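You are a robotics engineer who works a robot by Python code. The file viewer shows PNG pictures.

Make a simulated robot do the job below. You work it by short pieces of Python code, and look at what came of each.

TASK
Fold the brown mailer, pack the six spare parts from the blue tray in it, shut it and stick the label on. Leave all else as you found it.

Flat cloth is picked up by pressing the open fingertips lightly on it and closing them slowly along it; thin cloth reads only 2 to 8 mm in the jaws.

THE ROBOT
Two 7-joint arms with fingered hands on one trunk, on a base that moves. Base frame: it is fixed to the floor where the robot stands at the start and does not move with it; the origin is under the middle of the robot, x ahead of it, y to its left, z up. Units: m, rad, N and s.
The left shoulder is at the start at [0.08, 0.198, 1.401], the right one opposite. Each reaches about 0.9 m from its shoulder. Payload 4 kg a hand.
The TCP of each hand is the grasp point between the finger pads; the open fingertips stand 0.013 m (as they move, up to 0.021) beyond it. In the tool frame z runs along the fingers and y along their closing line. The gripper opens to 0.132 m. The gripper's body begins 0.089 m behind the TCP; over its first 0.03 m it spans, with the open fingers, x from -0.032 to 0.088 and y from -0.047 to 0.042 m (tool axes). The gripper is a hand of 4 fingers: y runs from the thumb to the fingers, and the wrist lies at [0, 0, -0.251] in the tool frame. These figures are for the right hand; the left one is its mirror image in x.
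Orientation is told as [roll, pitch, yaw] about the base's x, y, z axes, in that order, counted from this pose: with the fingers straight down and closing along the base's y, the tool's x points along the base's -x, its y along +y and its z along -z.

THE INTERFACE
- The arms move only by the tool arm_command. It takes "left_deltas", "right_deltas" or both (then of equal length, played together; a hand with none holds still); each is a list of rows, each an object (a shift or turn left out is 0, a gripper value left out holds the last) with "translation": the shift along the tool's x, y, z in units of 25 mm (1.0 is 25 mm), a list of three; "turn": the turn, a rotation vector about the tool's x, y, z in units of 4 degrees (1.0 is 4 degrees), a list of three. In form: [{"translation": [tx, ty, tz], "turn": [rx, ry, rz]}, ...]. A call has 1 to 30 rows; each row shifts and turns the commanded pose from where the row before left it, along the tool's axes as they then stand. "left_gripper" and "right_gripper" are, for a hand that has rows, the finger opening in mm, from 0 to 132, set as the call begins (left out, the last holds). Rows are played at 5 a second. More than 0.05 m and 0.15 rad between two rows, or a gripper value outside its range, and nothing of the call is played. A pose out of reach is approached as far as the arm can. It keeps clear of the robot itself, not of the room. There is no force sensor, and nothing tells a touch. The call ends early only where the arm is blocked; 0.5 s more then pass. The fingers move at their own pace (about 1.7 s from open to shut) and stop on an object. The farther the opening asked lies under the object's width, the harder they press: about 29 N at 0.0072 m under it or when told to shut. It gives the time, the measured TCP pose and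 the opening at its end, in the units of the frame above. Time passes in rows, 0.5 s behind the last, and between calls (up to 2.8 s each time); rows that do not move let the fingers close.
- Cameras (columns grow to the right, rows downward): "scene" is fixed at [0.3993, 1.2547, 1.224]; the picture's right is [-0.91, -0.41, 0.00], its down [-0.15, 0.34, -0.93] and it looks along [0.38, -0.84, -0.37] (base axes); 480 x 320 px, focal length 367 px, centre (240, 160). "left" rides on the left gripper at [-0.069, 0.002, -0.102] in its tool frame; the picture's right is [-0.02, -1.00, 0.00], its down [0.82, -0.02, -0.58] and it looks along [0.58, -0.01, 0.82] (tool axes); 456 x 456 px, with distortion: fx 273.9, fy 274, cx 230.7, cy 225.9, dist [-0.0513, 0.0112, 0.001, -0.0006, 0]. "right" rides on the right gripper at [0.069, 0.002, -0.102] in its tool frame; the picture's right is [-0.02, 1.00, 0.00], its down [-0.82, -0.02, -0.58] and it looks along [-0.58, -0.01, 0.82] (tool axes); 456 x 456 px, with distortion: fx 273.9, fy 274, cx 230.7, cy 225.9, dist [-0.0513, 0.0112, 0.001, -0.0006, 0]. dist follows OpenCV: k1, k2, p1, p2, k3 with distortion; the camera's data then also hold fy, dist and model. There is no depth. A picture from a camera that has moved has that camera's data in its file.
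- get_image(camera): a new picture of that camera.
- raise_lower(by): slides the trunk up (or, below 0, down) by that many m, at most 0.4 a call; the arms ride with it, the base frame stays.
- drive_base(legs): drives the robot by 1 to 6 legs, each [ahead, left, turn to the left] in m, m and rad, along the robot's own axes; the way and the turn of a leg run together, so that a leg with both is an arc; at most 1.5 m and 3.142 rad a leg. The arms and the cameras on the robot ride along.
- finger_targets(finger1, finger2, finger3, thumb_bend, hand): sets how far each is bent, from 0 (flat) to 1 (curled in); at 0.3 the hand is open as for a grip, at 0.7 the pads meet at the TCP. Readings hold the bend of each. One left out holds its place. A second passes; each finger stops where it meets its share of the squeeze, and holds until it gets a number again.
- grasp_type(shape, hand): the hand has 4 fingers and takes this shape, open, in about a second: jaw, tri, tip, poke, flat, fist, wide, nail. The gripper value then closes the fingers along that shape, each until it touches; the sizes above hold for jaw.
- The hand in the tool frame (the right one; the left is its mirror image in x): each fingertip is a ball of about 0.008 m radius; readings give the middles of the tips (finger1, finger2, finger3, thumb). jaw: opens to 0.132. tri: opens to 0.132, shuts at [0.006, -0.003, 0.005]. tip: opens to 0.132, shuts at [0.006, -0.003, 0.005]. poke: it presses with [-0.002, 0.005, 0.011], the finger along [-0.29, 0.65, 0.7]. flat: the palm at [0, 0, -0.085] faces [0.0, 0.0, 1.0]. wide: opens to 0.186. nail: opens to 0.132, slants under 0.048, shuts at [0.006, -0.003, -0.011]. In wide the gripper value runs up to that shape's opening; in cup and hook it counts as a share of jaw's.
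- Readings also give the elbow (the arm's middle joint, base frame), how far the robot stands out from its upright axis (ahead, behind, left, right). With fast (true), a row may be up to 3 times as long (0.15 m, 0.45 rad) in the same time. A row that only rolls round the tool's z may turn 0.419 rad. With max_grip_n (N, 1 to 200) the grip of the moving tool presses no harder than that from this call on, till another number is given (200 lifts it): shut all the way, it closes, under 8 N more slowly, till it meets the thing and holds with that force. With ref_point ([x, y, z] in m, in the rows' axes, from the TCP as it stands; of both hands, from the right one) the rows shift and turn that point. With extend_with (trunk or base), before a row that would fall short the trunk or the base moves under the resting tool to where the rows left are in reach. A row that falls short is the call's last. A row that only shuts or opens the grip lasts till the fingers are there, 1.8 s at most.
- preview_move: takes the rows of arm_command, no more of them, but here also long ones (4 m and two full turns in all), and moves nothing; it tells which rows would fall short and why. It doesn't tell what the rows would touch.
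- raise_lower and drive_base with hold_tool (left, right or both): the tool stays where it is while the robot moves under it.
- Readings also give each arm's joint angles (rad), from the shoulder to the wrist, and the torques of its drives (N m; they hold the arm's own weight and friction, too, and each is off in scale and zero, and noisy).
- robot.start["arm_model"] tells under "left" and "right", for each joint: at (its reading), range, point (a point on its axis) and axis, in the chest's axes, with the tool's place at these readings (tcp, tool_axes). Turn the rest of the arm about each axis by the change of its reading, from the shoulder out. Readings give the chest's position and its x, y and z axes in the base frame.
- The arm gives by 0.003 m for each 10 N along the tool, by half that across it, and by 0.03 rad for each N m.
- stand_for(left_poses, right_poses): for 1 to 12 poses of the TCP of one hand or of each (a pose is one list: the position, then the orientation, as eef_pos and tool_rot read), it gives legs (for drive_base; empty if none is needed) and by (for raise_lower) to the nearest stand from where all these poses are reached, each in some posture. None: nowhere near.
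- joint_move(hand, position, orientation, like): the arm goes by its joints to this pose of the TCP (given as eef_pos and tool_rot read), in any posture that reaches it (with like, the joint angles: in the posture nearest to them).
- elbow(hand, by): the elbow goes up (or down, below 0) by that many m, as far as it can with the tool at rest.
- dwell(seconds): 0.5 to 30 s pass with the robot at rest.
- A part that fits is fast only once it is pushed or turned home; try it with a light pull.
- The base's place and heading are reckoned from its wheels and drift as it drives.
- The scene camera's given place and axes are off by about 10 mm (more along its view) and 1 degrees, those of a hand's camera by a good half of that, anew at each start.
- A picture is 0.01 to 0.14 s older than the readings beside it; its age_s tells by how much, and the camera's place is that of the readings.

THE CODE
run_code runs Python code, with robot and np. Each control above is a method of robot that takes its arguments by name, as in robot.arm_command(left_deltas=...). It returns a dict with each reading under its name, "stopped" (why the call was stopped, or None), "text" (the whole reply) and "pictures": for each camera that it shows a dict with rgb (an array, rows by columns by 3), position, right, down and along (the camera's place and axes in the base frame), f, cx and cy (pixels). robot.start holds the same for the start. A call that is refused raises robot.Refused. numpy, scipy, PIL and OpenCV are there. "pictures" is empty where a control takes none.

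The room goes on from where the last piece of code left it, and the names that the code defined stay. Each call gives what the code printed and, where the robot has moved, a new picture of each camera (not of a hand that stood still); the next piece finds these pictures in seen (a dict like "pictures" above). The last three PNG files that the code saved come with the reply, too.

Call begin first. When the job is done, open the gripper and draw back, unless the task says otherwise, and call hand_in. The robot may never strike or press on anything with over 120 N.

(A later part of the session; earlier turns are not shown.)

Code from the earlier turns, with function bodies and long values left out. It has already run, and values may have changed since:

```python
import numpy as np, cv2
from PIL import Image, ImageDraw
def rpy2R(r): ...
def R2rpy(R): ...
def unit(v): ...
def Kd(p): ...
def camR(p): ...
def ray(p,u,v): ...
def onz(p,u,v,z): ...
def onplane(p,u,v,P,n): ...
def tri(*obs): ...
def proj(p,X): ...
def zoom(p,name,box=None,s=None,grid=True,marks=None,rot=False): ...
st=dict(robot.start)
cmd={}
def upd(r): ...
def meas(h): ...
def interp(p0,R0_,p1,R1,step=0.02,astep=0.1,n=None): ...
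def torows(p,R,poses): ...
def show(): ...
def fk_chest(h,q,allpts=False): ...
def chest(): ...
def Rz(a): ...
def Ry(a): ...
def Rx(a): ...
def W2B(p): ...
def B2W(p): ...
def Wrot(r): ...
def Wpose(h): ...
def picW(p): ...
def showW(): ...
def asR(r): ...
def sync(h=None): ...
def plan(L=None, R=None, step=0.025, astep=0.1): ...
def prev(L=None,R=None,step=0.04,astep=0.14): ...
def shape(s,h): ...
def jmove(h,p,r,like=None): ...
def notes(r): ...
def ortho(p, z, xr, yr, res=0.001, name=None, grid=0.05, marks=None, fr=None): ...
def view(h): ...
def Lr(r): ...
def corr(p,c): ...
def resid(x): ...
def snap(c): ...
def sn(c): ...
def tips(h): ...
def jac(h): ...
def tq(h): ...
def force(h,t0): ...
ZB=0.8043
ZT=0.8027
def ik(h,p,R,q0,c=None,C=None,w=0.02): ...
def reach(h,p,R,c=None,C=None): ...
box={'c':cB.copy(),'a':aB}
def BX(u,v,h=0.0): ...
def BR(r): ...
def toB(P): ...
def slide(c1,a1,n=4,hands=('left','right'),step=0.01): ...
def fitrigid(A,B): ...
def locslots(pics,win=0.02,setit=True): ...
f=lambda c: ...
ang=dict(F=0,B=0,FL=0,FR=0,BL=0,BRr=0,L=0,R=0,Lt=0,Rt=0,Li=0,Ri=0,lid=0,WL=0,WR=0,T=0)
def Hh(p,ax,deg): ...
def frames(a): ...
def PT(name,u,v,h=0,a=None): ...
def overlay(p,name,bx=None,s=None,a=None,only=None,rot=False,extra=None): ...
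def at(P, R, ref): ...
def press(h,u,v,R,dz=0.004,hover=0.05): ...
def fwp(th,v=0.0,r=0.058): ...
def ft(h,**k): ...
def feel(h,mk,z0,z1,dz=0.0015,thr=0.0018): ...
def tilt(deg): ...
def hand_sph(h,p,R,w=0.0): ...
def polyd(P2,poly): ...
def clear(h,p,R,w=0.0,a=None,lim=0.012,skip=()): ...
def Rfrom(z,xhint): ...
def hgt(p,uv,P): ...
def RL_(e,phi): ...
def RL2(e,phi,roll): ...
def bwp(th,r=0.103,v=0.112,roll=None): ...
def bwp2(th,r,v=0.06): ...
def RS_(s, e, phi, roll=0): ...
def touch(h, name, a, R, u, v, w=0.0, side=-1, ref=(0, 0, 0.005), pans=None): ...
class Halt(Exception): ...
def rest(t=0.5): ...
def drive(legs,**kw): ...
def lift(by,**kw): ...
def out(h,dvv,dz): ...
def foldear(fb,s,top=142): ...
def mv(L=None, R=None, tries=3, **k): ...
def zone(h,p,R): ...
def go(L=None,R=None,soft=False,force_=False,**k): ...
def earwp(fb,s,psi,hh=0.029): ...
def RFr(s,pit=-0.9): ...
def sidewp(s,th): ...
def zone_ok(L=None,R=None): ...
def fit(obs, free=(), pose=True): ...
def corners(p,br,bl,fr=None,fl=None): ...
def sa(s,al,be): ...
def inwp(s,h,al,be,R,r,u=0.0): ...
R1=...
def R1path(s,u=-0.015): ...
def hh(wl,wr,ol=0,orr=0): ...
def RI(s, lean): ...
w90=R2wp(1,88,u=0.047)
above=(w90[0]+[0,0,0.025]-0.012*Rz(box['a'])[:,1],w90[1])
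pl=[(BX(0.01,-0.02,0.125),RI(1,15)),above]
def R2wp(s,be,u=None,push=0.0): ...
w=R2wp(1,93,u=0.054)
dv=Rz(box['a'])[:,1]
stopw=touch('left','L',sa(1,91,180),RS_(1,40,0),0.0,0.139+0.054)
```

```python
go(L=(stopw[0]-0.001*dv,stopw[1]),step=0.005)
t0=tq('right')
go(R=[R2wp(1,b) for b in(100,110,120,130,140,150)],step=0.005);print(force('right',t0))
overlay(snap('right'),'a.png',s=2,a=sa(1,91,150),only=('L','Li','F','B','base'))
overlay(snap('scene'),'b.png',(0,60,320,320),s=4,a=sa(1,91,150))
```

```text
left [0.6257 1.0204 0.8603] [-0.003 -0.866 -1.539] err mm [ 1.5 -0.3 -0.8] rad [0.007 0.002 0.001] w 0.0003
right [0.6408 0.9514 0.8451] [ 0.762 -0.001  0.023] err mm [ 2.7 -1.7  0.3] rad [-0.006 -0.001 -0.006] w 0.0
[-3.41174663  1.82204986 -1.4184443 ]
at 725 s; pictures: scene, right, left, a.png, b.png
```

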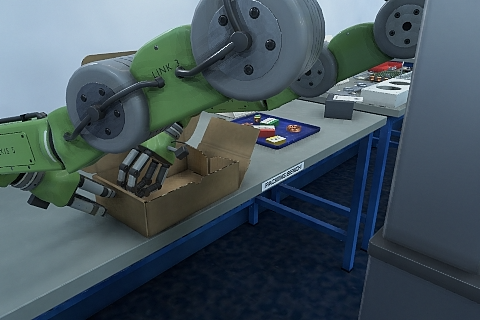

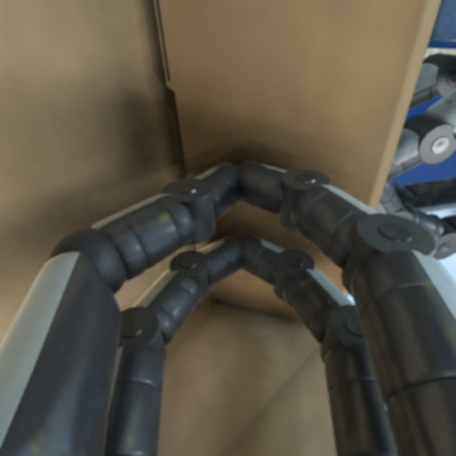

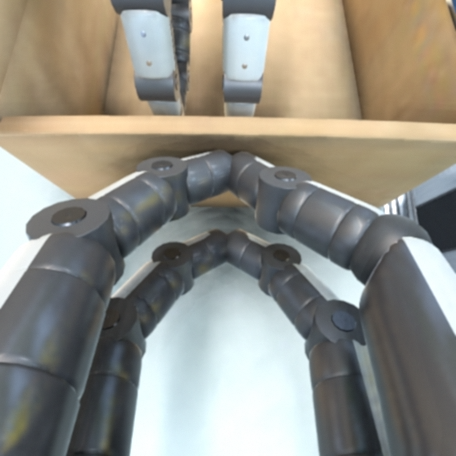

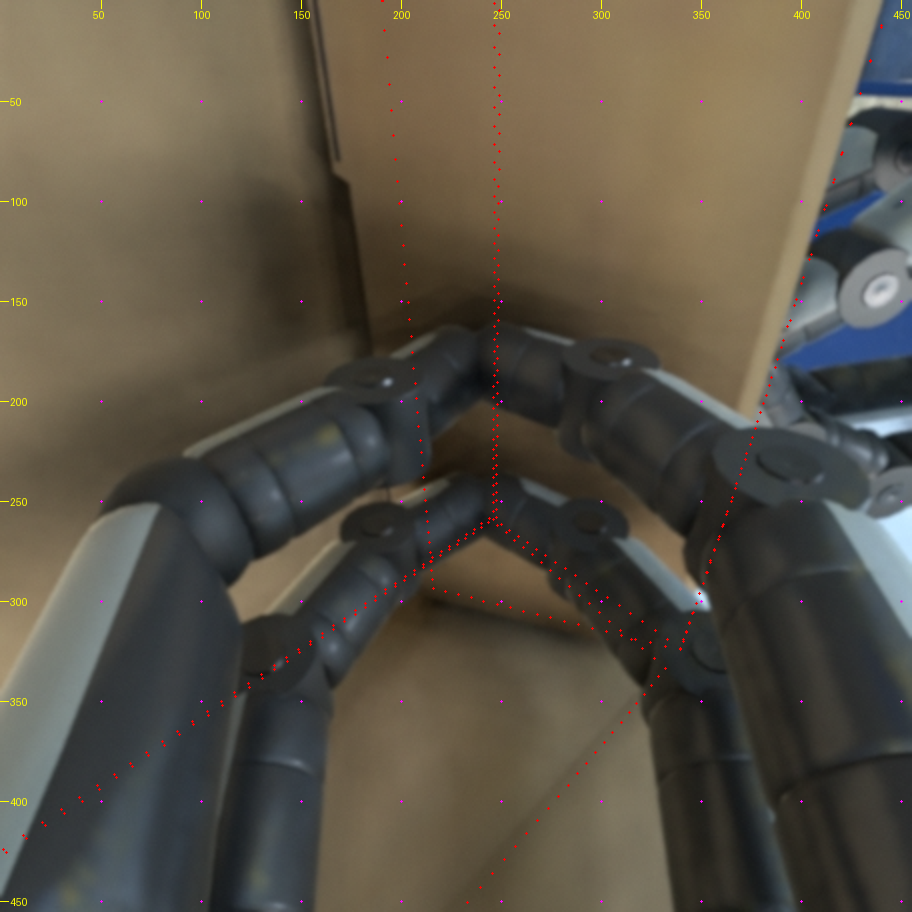

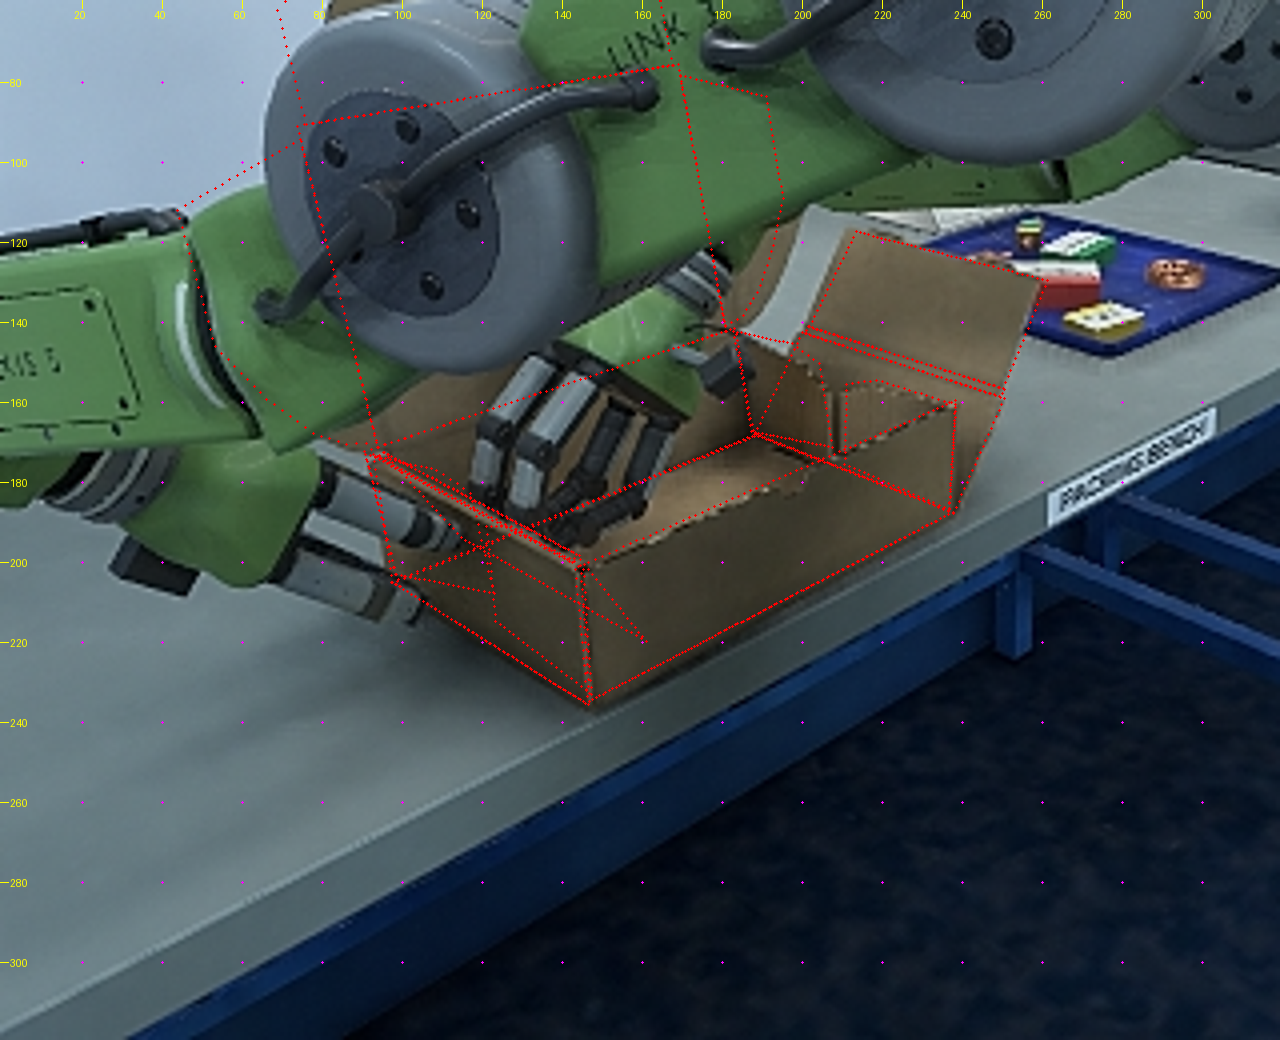

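```python
ims=[]
for b,pu in((160,0),(168,0),(174,0),(180,0),(180,0.002),(180,0.004)):
    go(R=R2wp(1,b,push=pu),step=0.004,quiet=True);e=toB(Wpose('right')[0])-toB(cmd['right'][0]);el=toB(Wpose('left')[0])-toB(cmd['left'][0])
    print(b,pu,(e*1000).round(1),(el*1000).round(1),force('right',t0).round(1),st['right_bend']);ims.append(snap('right')['rgb'][0:240,120:440])
Image.fromarray(np.vstack([np.hstack(ims[:3]),np.hstack(ims[3:])])).resize((1440,720),Image.BICUBIC).save('a.png')
overlay(snap('scene'),'b.png',(0,60,320,320),s=4,a=sa(1,91,180))
```

```text
160 0 [ 3.2 -2.4  3.4] [ 1.5  0.  -0.5] [-0.4  1.6 -2.1] [0.72, 0.71, 0.71, 0.71]
168 0 [ 2.8 -5.   1.7] [ 2.6  2.8 -1. ] [ 0.7 12.5 -8.2] [0.72, 0.72, 0.71, 0.71]
174 0 [ 3.3 -6.9  3. ] [ 1.8  3.8 -0.4] [  2.2  17.9 -13.1] [0.72, 0.72, 0.71, 0.71]
180 0 [ 4.1 -8.6  4. ] [1.8 4.7 0. ] [  0.8  19.8 -11.5] [0.73, 0.72, 0.71, 0.7]
180 0.002 [ 2.2 -9.   3.9] [1.7 4.9 0.1] [-2.  22.2 -9.8] [0.73, 0.72, 0.71, 0.7]
180 0.004 [ 3.5 -9.7  4.1] [ 1.1  6.8 -0.6] [ -0.2  26.2 -11.2] [0.73, 0.72, 0.71, 0.7]
at 729 s; pictures: scene, right, left, a.png, b.png
```

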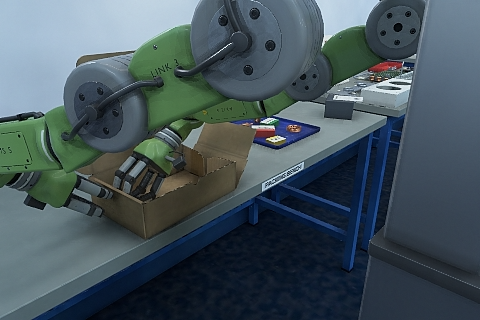

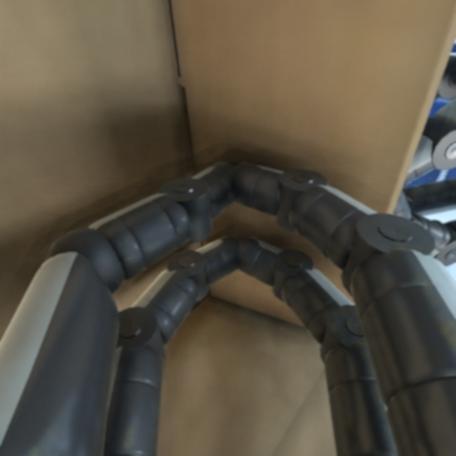

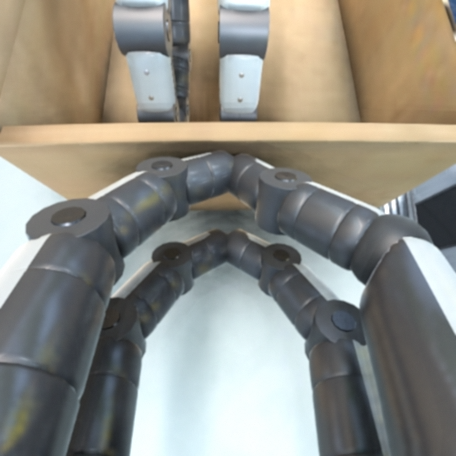

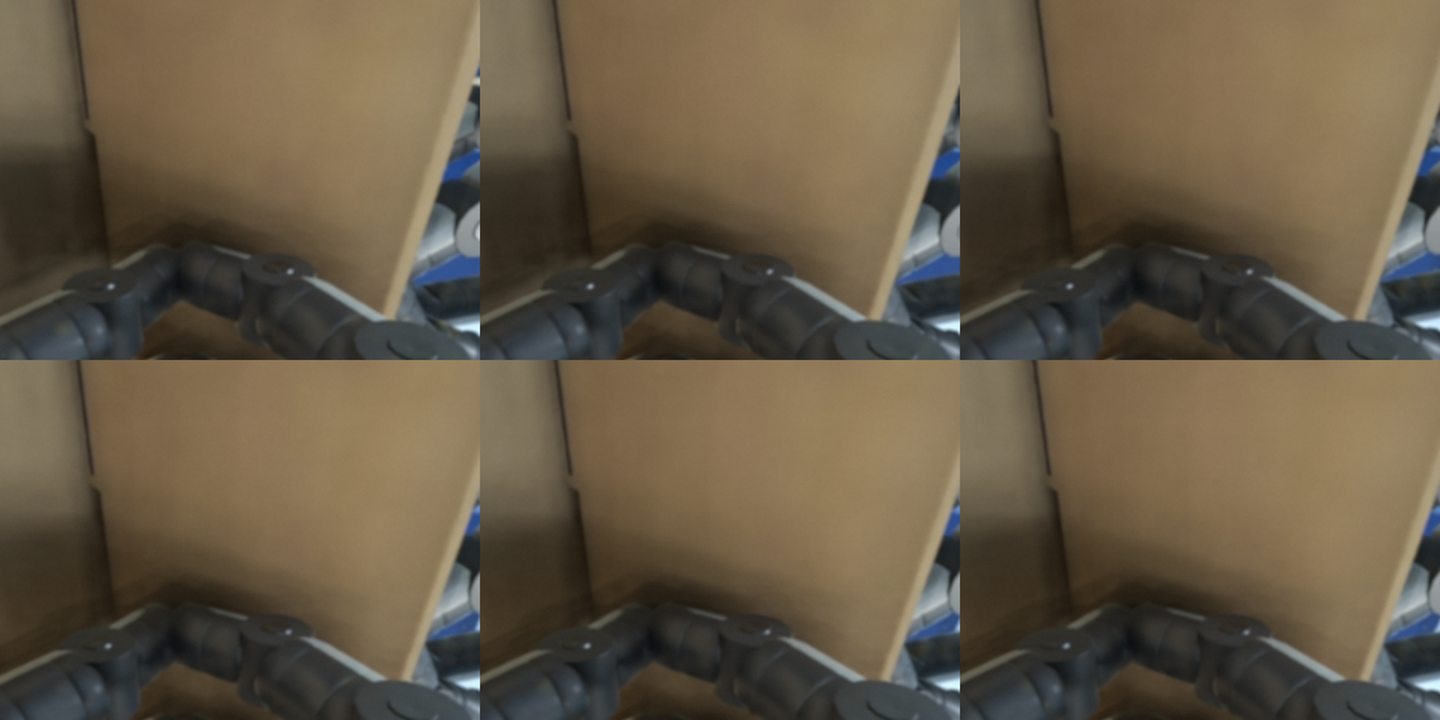

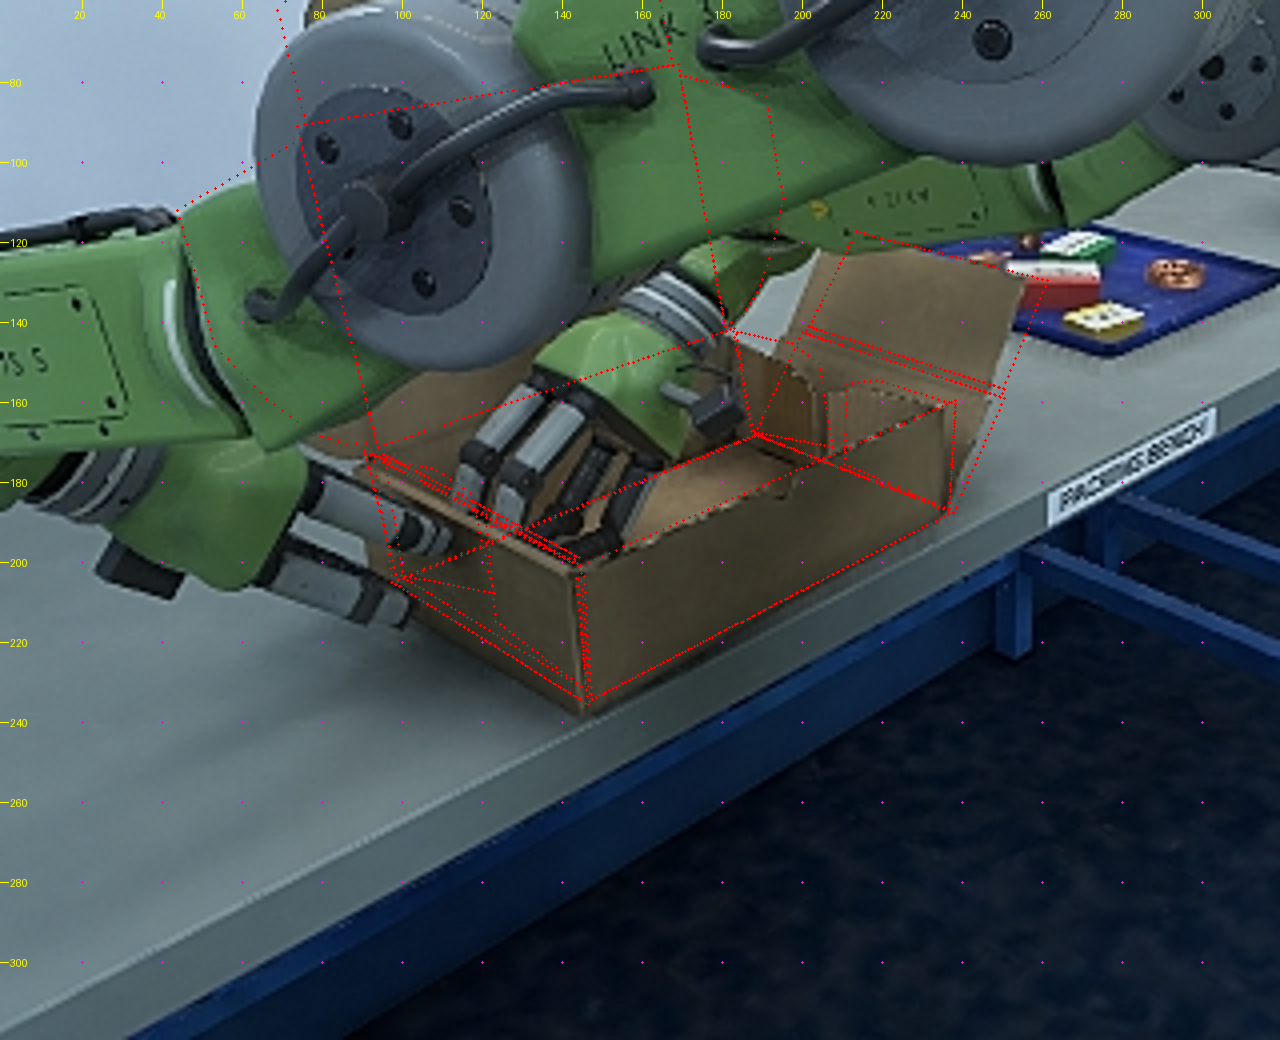

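```python
go(R=R2wp(1,171),step=0.004)
pr=snap('right');pl_=snap('left')
zoom(pr,'a.png',(130,0,456,330),s=4);zoom(pl_,'b.png',(0,60,456,230),s=3)
print(toB(tips('right')).round(4),toB(tips('left')).round(4),force('right',t0))
```

```text
right [0.6412 0.9649 0.8342] [ 0.849 -0.002  0.028] err mm [ 3.6 -3.9  0.7] rad [ 0.008 -0.002 -0.001] w 0.0
[[-0.0027  0.109   0.0285]
 [ 0.0334  0.1113  0.0291]
 [ 0.0331  0.1055  0.0223]
 [-0.0026  0.1031  0.0217]] [[ 0.0049  0.1493  0.0678]
 [ 0.0055  0.1729  0.0399]
 [-0.0032  0.1727  0.0393]
 [-0.0046  0.1509  0.0674]] [-5.22130044  8.06802886 -0.83896067]
at 730 s; pictures: scene, right, a.png, b.png
```

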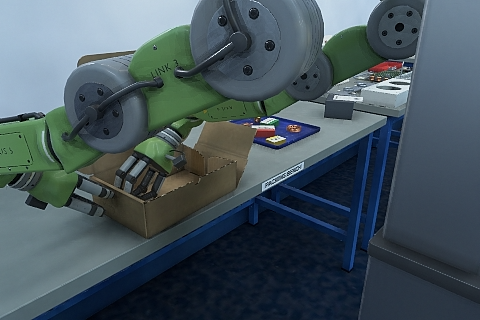

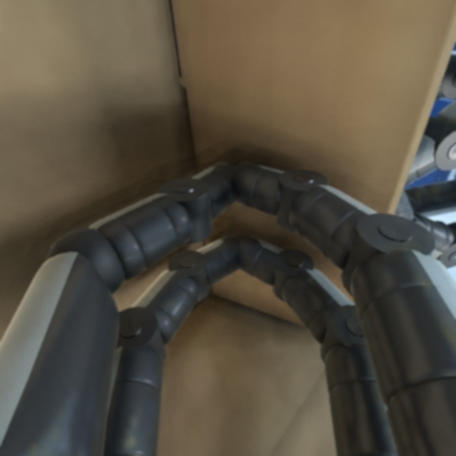

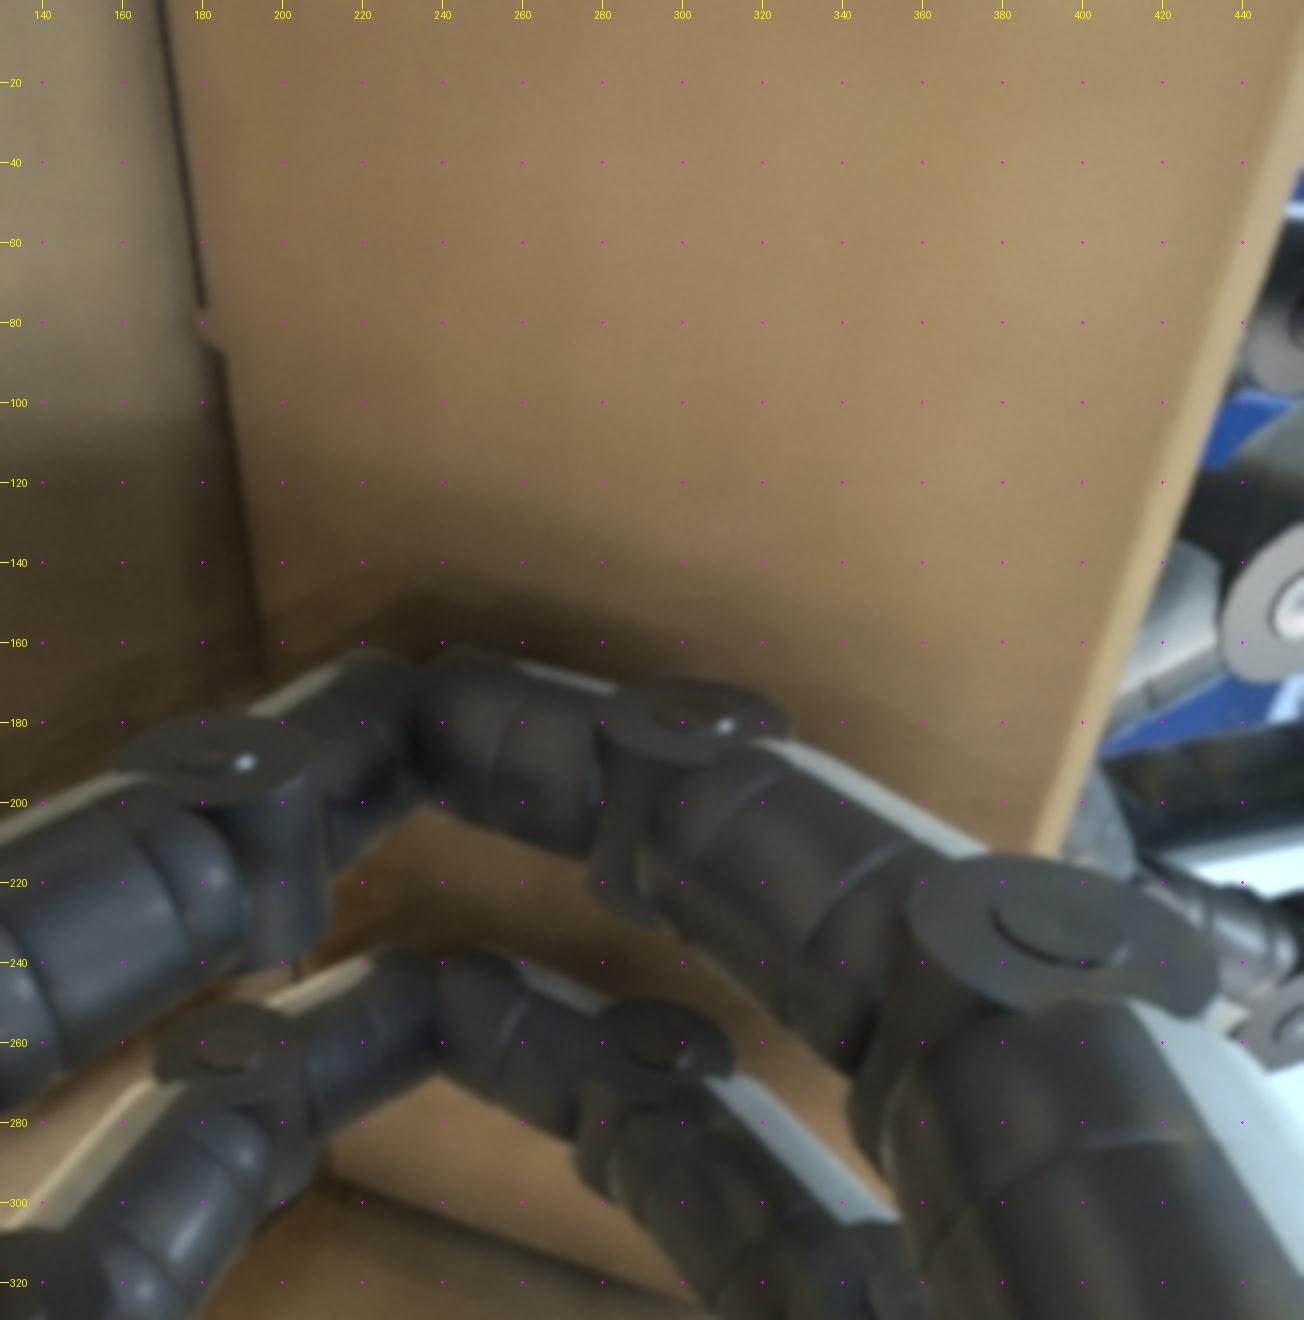

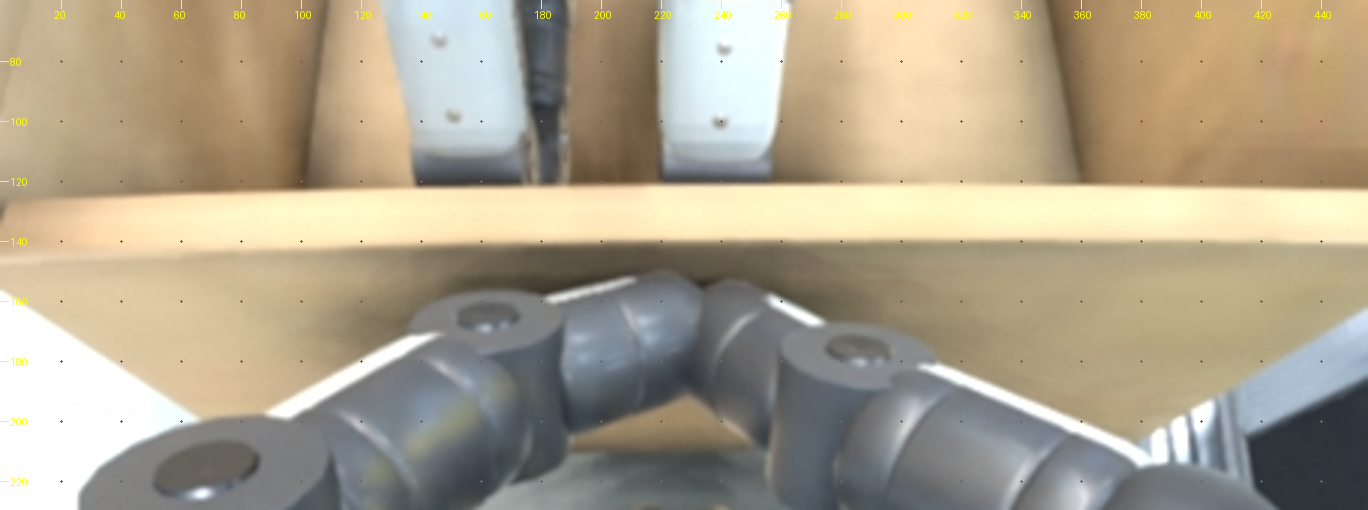

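```python
Rb=Rz(box['a'])
for uv in[(178,84),(176,60),(185,88),(195,165),(211,292)]:
    print(uv,[toB(onz(pr,*uv,ZB+h_)).round(4).tolist() for h_ in(0,0.003,0.006)])
# top strip edges from both cameras
for h_ in(0.078,0.080,0.082): print(h_,'L outer',toB(onz(pl_,230,140,ZB+h_)).round(4),'L inner',toB(onz(pl_,230,121,ZB+h_)).round(4),'R outer',toB(onz(pr,430,120,ZB+h_)).round(4),'R inner',toB(onz(pr,421,120,ZB+h_)).round(4))
def isect(p1,uv1,p2,uv2):
    o1,d1=ray(p1,*uv1);o2,d2=ray(p2,*uv2);o1,o2=toB(o1)[1:],toB(o2)[1:];d1,d2=(d1@Rb)[1:],(d2@Rb)[1:];t=np.linalg.solve(np.c_[d1,-d2],o2-o1);return (o1+t[0]*d1).round(4)
print('outer edge',isect(pl_,(230,140),pr,(430,120)),'inner edge',isect(pl_,(230,121),pr,(421,120)))
print('foot',toB(onz(pl_,230,210,ZT)))
```

```text
(178, 84) [[-0.0373, 0.1018, 0.0], [-0.0378, 0.0995, 0.003], [-0.0383, 0.0971, 0.006]]
(176, 60) [[-0.0453, 0.1022, 0.0], [-0.0455, 0.0998, 0.003], [-0.0458, 0.0975, 0.006]]
(185, 88) [[-0.0355, 0.105, 0.0], [-0.0361, 0.1025, 0.003], [-0.0366, 0.1001, 0.006]]
(195, 165) [[-0.0031, 0.1061, 0.0], [-0.0047, 0.1036, 0.003], [-0.0063, 0.1011, 0.006]]
(211, 292) [[0.0843, 0.1082, 0.0], [0.0799, 0.1057, 0.003], [0.0754, 0.1031, 0.006]]
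0.078 L outer [0.0006 0.1426 0.078 ] L inner [0.0007 0.1346 0.078 ] R outer [-0.0268  0.1499  0.078 ] R inner [-0.0306  0.1299  0.078 ]
0.08 L outer [0.0006 0.1438 0.08  ] L inner [0.0007 0.136  0.08  ] R outer [-0.0305  0.1324  0.08  ] R inner [-0.0338  0.1153  0.08  ]
0.082 L outer [0.0007 0.1451 0.082 ] L inner [0.0008 0.1374 0.082 ] R outer [-0.0342  0.1149  0.082 ] R inner [-0.0369  0.1007  0.082 ]
outer edge [0.1431 0.0788] inner edge [0.1342 0.0774]
foot [-0.00139098  0.14362654 -0.0016    ]
at 730 s; pictures: none, as the robot has not moved
```

```python
import inspect
print(R1, ang, box, dv)
showW()
print({h:(toB(cmd[h][0]).round(4),R2rpy(cmd[h][1]).round(3)) for h in cmd})
print(toB(tips('left')).round(4));print(toB(tips('right')).round(4))
print(st.keys())
```

```text
[(42, 0, 22, -14, 0.045), (52, 0, 22, -14, 0.045), (65, 10, 22, -10, 0.045), (78, 20, 24, -5, 0.047), (88, 30, 27, 0, 0.048), (91, 45, 32, 0, 0.048), (91, 60, 36, 0, 0.046), (91, 75, 39, 0, 0.043), (91, 90, 42, 0, 0.04)] {'F': 86, 'B': 80, 'FL': 92, 'FR': 93, 'BL': 97, 'BRr': 93, 'L': 52, 'R': 52, 'Lt': 0, 'Rt': 0, 'Li': 0, 'Ri': 0, 'lid': 0, 'WL': 0, 'WR': 0, 'T': 0} {'c': array([0.6287692 , 0.85979119]), 'a': np.float64(0.028787047186855656)} [-0.02878307  0.99958568  0.        ]
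left [0.6258 1.0244 0.8609] [-0.003 -0.869 -1.542] w 0.0003 q [0.386, -0.23, 1.152, 0.435, 1.522, -2.103, 0.316]
right [0.6412 0.9649 0.8342] [ 0.849 -0.002  0.028] w 0.0 q [-0.265, -0.133, 0.958, 0.511, 1.302, -1.461, -1.169]
base [0.166 0.864] 0.012 chest z 1.3614 t 729.8
{'left': (array([0.    , 0.161 , 0.0568]), array([-0.   , -0.873, -1.542])), 'right': (array([0.012 , 0.1087, 0.0292]), array([ 0.841, -0.   ,  0.029]))}
[[ 0.0049  0.1493  0.0678]
 [ 0.0055  0.1729  0.0399]
 [-0.0032  0.1727  0.0393]
 [-0.0046  0.1509  0.0674]]
[[-0.0027  0.109   0.0285]
 [ 0.0334  0.1113  0.0291]
 [ 0.0331  0.1055  0.0223]
 [-0.0026  0.1031  0.0217]]
dict_keys(['stopped', 'text', 'clock', 'left_eef_pos', 'left_tool_rot', 'left_grip_width', 'left_shape', 'left_bend', 'left_fingertips', 'left_joint angles', 'left_joint torques', 'left_elbow', 'right_eef_pos', 'right_tool_rot', 'right_grip_width', 'right_shape', 'right_bend', 'right_fingertips', 'right_joint angles', 'right_joint torques', 'right_elbow', 'trunk travel left (down, up)', 'robot x, y, heading', 'stands out', 'chest position', 'chest axes', 'pictures', 'arm_model', 'left hand out of reach, approached as far as the arm can', "left joints allow a turn about the tool's z of", "right joints allow a turn about the tool's z of", 'right hand out of reach, approached as far as the arm can', 'stopped in row 9 (right hand)', 'stopped in row 11 (left hand)', 'stopped in row 23 (left hand)', 'cut short', 'stopped in row 3 (left hand)', 'stopped in row 6 (left hand)', 'stopped in row 10 (right hand)', 'stopped in row 12 (left hand)', 'stopped in row 4 (left hand)', 'stopped in row 30 (left hand)'])
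at 730 s; pictures: none, as the robot has not moved
```

```python
pr=snap('right');pl=snap('left');ps=snap('scene')
zoom(pr,'a.png',None,2);zoom(pl,'b.png',None,2);zoom(ps,'c.png',None,2)
```

```text
at 730 s; pictures: a.png, b.png, c.png
```

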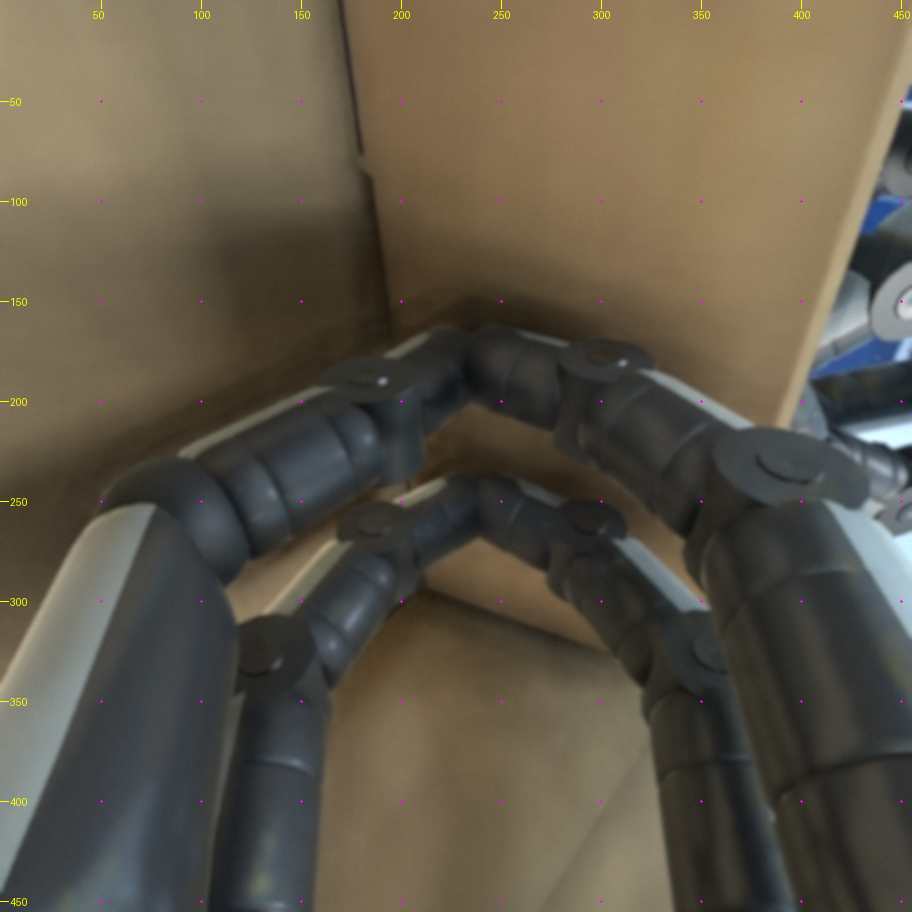

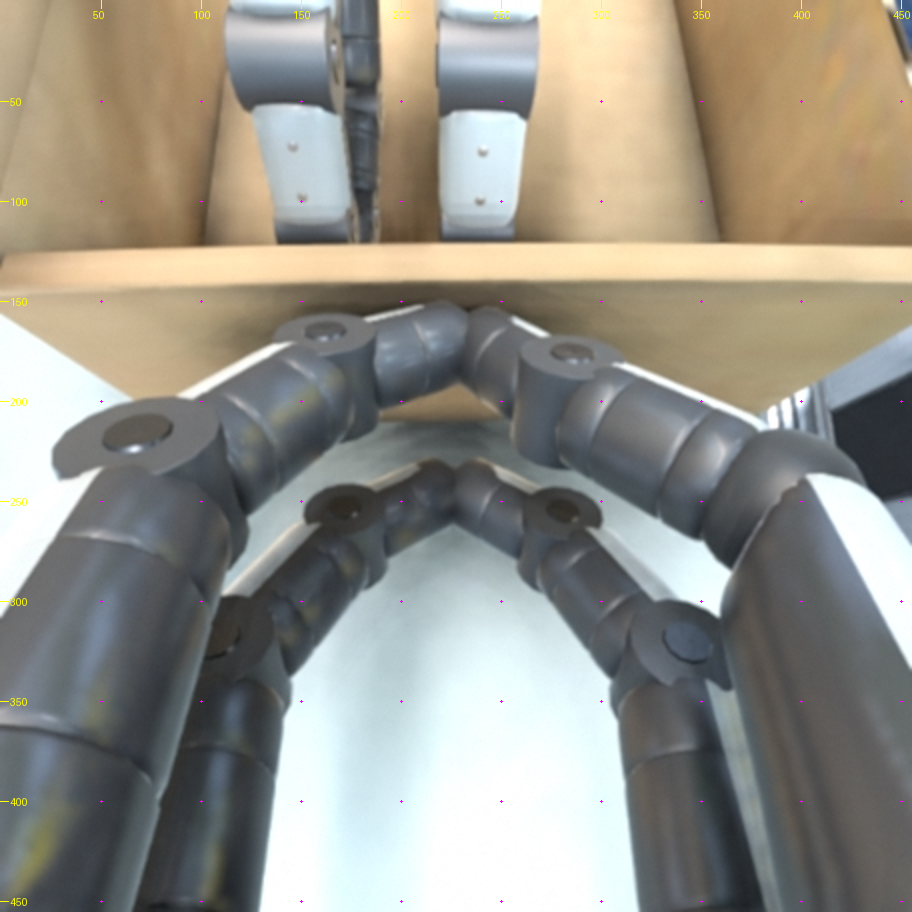

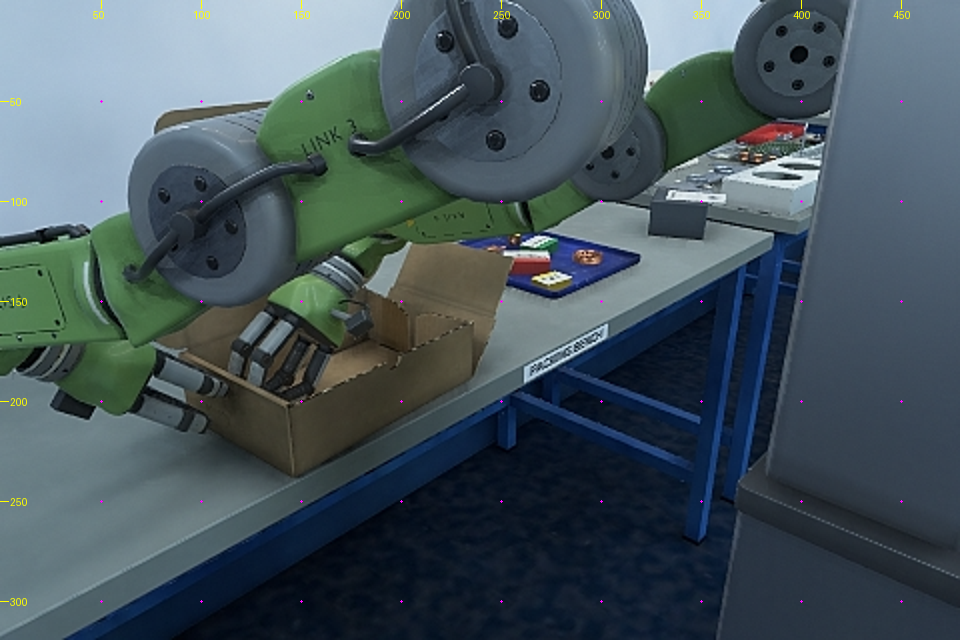

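```python
box['c']=box['c']+0.0035*dv[:2]
up=np.array([0,0,1.0])
def stat(tag=''):
    a=toB(tips('right'));b=toB(tips('left'))
    print(tag,'R tips',a[:2].mean(0).round(4),'L tips',b[[0,3]].mean(0).round(4),'FR',(force('right',t0)@Rz(box['a'])).round(0),'errR',((Wpose('right')[0]-cmd['right'][0])@Rz(box['a'])*1000).round(1),'errL',((Wpose('left')[0]-cmd['left'][0])@Rz(box['a'])*1000).round(1))
stat('now')
pR,RR=cmd['right']
print(clear('right',pR-0.004*dv-0.0065*up,RR,a=sa(1,91,163)))
go(R=(pR-0.005*dv-0.001*up,RR),quiet=True,step=0.004);stat('relax')
go(R=(pR-0.007*dv-0.008*up,RR),quiet=True,step=0.003);stat('low')
pR0=cmd['right'][0].copy();pL0=cmd['left'][0].copy()
for i in range(1,6):
    go(R=(pR0+0.004*i*dv+0.0008*i*up,None),L=(pL0-0.0012*i*dv-0.0004*i*up,None),quiet=True,step=0.003);stat(i)
    if np.linalg.norm(force('right',t0))>42: break
```

```text
now R tips [0.0153 0.1066 0.0288] L tips [1.000e-04 1.466e-01 6.760e-02] FR [-5.  8. -1.] errR [ 3.5 -4.   0.7] errL [ 1.8  3.6 -0.2]
{'table': ('fing1', 4), 'base': ('fing1', 3), 'BL': ('fing1', 8), 'Li': ('tip', -1)}
relax R tips [0.0146 0.1043 0.0293] L tips [0.001  0.1434 0.068 ] FR [-2.  2. -2.] errR [ 2.8 -1.8  1.6] errL [1.9 0.7 0.1]
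low R tips [0.0154 0.1016 0.0217] L tips [0.001  0.1433 0.0681] FR [ 2.  5. -7.] errR [ 3.6 -2.5  1. ] errL [2.  0.6 0.1]
1 R tips [0.0149 0.1028 0.0221] L tips [0.0011 0.1434 0.0682] FR [ 1. 11. -4.] errR [ 3.  -4.9  0.6] errL [2.  1.9 0.7]
2 R tips [0.0136 0.1052 0.022 ] L tips [0.0007 0.1458 0.0677] FR [-1. 17. -3.] errR [ 1.7 -5.5 -0.9] errL [1.6 5.5 0.6]
3 R tips [0.0148 0.1076 0.0213] L tips [1.000e-04 1.468e-01 6.770e-02] FR [-1. 19. -3.] errR [ 2.8 -7.1 -2.4] errL [1.9 7.3 1.1]
4 R tips [0.0145 0.1122 0.0235] L tips [0.0007 0.1452 0.0679] FR [-1. 19. -3.] errR [ 2.6 -6.6 -1. ] errL [2.5 6.9 1.7]
5 R tips [0.0143 0.1152 0.0232] L tips [0.0003 0.1446 0.0679] FR [-3. 21.  1.] errR [ 2.5 -7.  -1.3] errL [2.1 7.6 2.1]
at 735 s; pictures: scene, right
```

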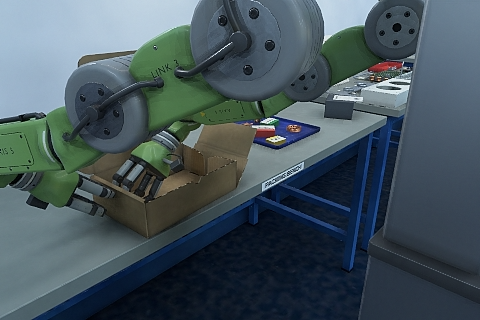

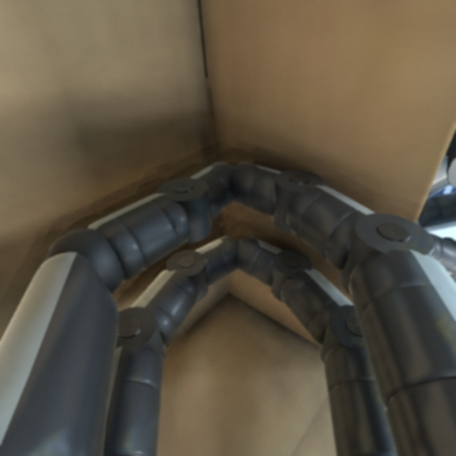

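```python
for i in range(6,10):
    go(R=(pR0+(0.02+0.003*(i-5))*dv+0.004*up,None),L=(pL0-0.006*dv-0.002*up,None),quiet=True,step=0.003);stat(i)
    if np.linalg.norm(force('right',t0))>34: break
pr=snap('right');pl=snap('left')
zoom(pr,'a.png',None,2);zoom(pl,'b.png',None,2)
```

```text
6 R tips [0.014  0.1176 0.0234] L tips [-0.0002  0.1453  0.067 ] FR [-1. 23. -0.] errR [ 2.2 -7.5 -1.1] errL [1.6 8.3 1.2]
7 R tips [0.0141 0.1188 0.0235] L tips [-0.0005  0.1468  0.0675] FR [-2. 26.  0.] errR [ 2.2 -9.4 -1. ] errL [1.3 9.8 1.7]
8 R tips [0.0128 0.1205 0.0227] L tips [-0.      0.1471  0.0681] FR [ 1. 31. -4.] errR [  1.2 -10.4  -0.7] errL [ 1.8 10.1  2.3]
9 R tips [0.0128 0.1219 0.0225] L tips [-0.0005  0.1486  0.0683] FR [ 2. 34. -6.] errR [  1.  -11.4  -1.5] errL [ 1.3 11.5  2.5]
at 737 s; pictures: scene, right, a.png, b.png
```

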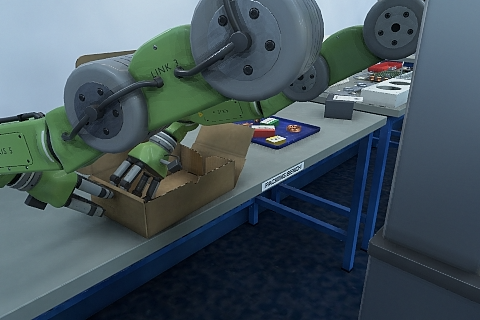

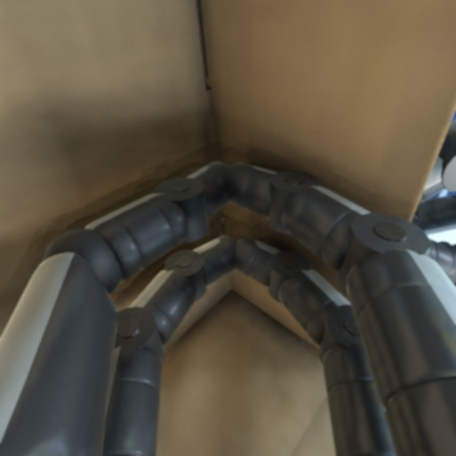

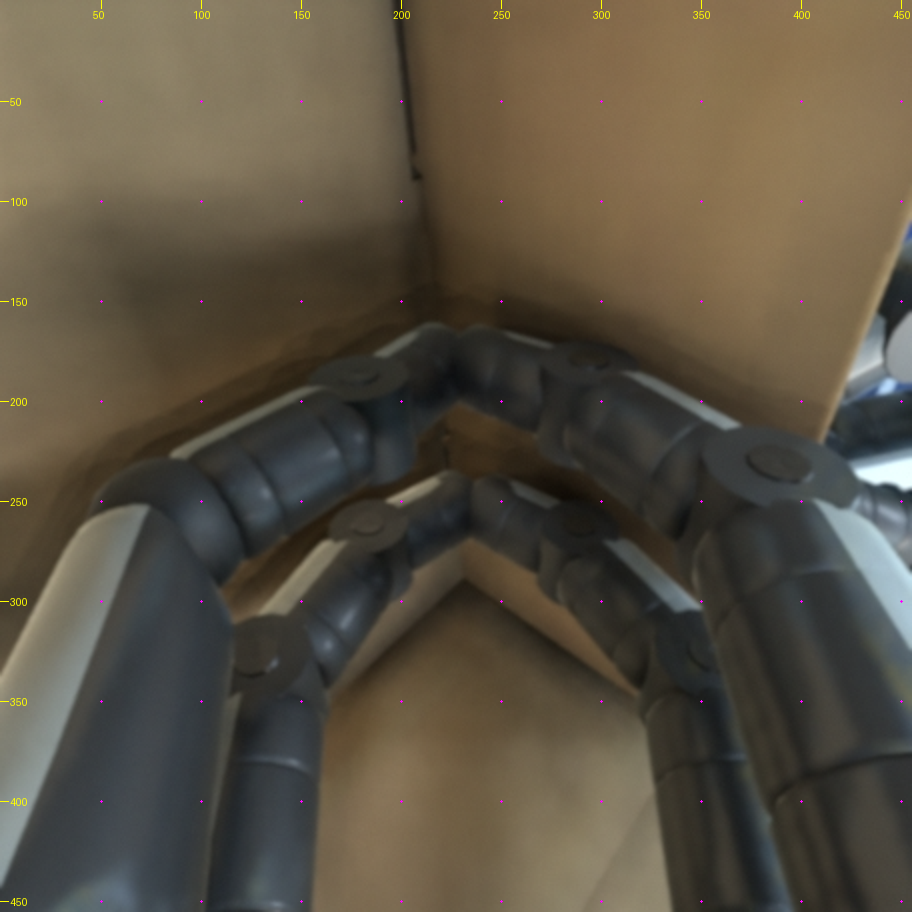

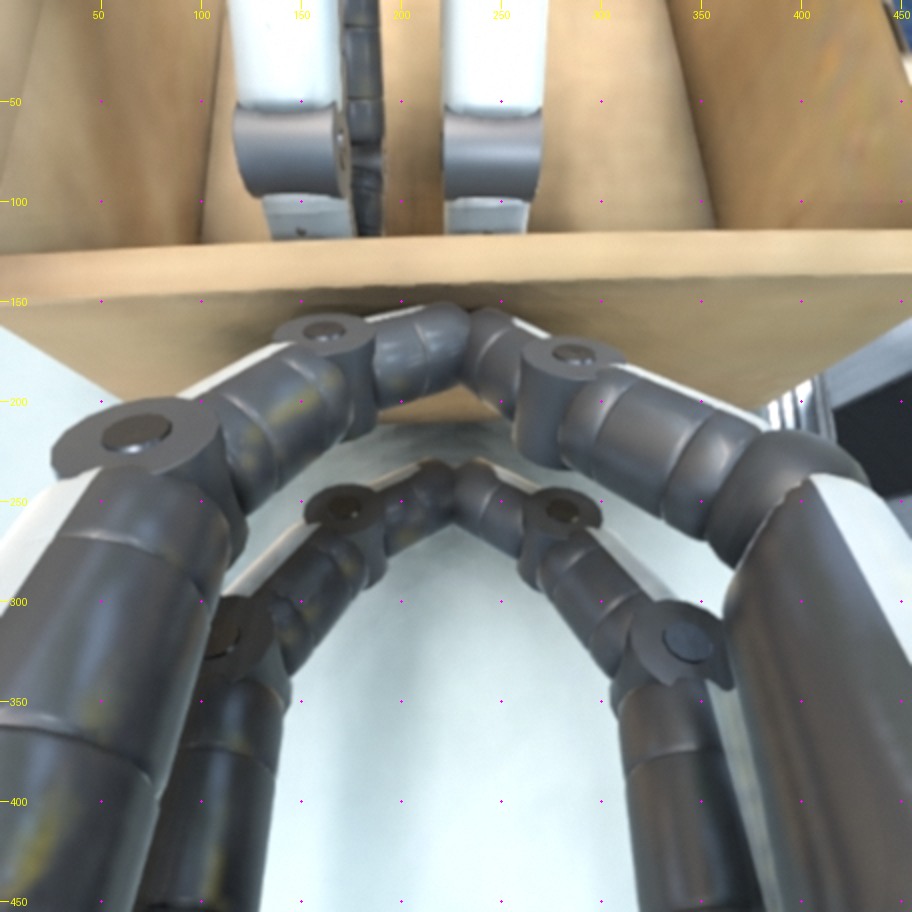

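```python
pRa=cmd['right'][0].copy();pLa=cmd['left'][0].copy()
for i in range(1,4):
    go(R=(pRa-0.004*i*dv-0.001*i*up,None),L=(pLa+0.003*i*dv+0.0007*i*up,None),quiet=True,step=0.003);stat(i)
go(R=(pRa-0.022*dv,None),quiet=True,step=0.003);stat('off')
rest(1.0)
pr=snap('right');zoom(pr,'a.png',None,2)
```

```text
1 R tips [0.0128 0.1217 0.022 ] L tips [-0.0005  0.149   0.0682] FR [-1. 23. -3.] errR [ 1.  -7.7 -1. ] errL [1.3 8.9 1.7]
2 R tips [0.0137 0.1203 0.022 ] L tips [-0.0004  0.1486  0.0679] FR [ 1. 15. -5.] errR [ 1.9 -5.8  0.1] errL [1.3 5.5 0.7]
3 R tips [0.0134 0.1191 0.0196] L tips [0.0003 0.1481 0.068 ] FR [ 1.  7. -5.] errR [ 1.5 -3.2 -1.1] errL [1.7 2.3 0. ]
off R tips [0.0128 0.1088 0.0243] L tips [0.0004 0.1443 0.067 ] FR [-1. -2.  1.] errR [ 1.  -3.5  0.6] errL [ 2.  -0.6 -0.4]
at 743 s; pictures: scene, right, a.png
```

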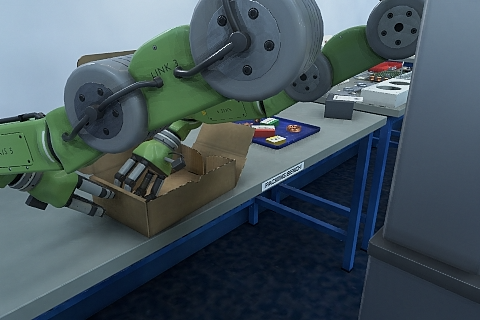

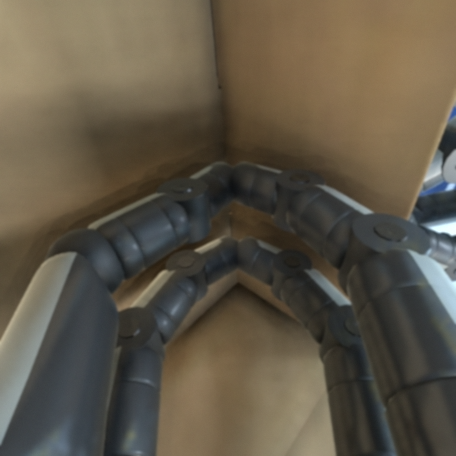

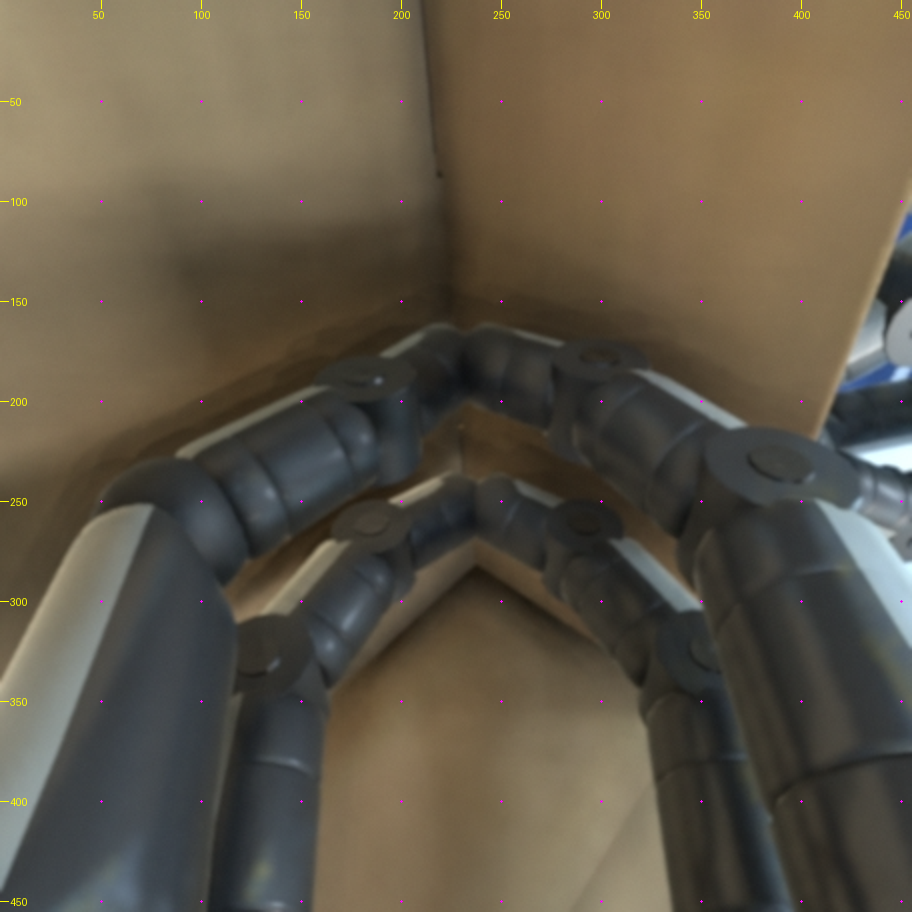

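```python
ang.update(L=90,Lt=90,Li=90,F=90,B=90,FL=90,BL=90)
go(R=(cmd['right'][0]-0.03*dv+0.02*up,None),L=(cmd['left'][0]+0.03*dv+0.01*up,None),quiet=True,step=0.012)
tR=(BX(-0.01,0.0,0.15),BR([0,0,0]))
print(zone_ok(R=[(BX(0.0,0.06,0.13),None),tR]))
go(R=[(BX(0.0,0.06,0.13),None),tR])
pr=snap('right');overlay(pr,'a.png',None,2)
ps=snap('scene');zoom(ps,'c.png',(60,60,300,260),4)
```

```text
True
right [0.6215 0.8616 0.9543] [ 0.005 -0.005  0.024] err mm [ 2.9 -1.5 -0. ] rad [ 0.005 -0.005 -0.005] w 0.0
at 747 s; pictures: scene, right, left, a.png, c.png
```

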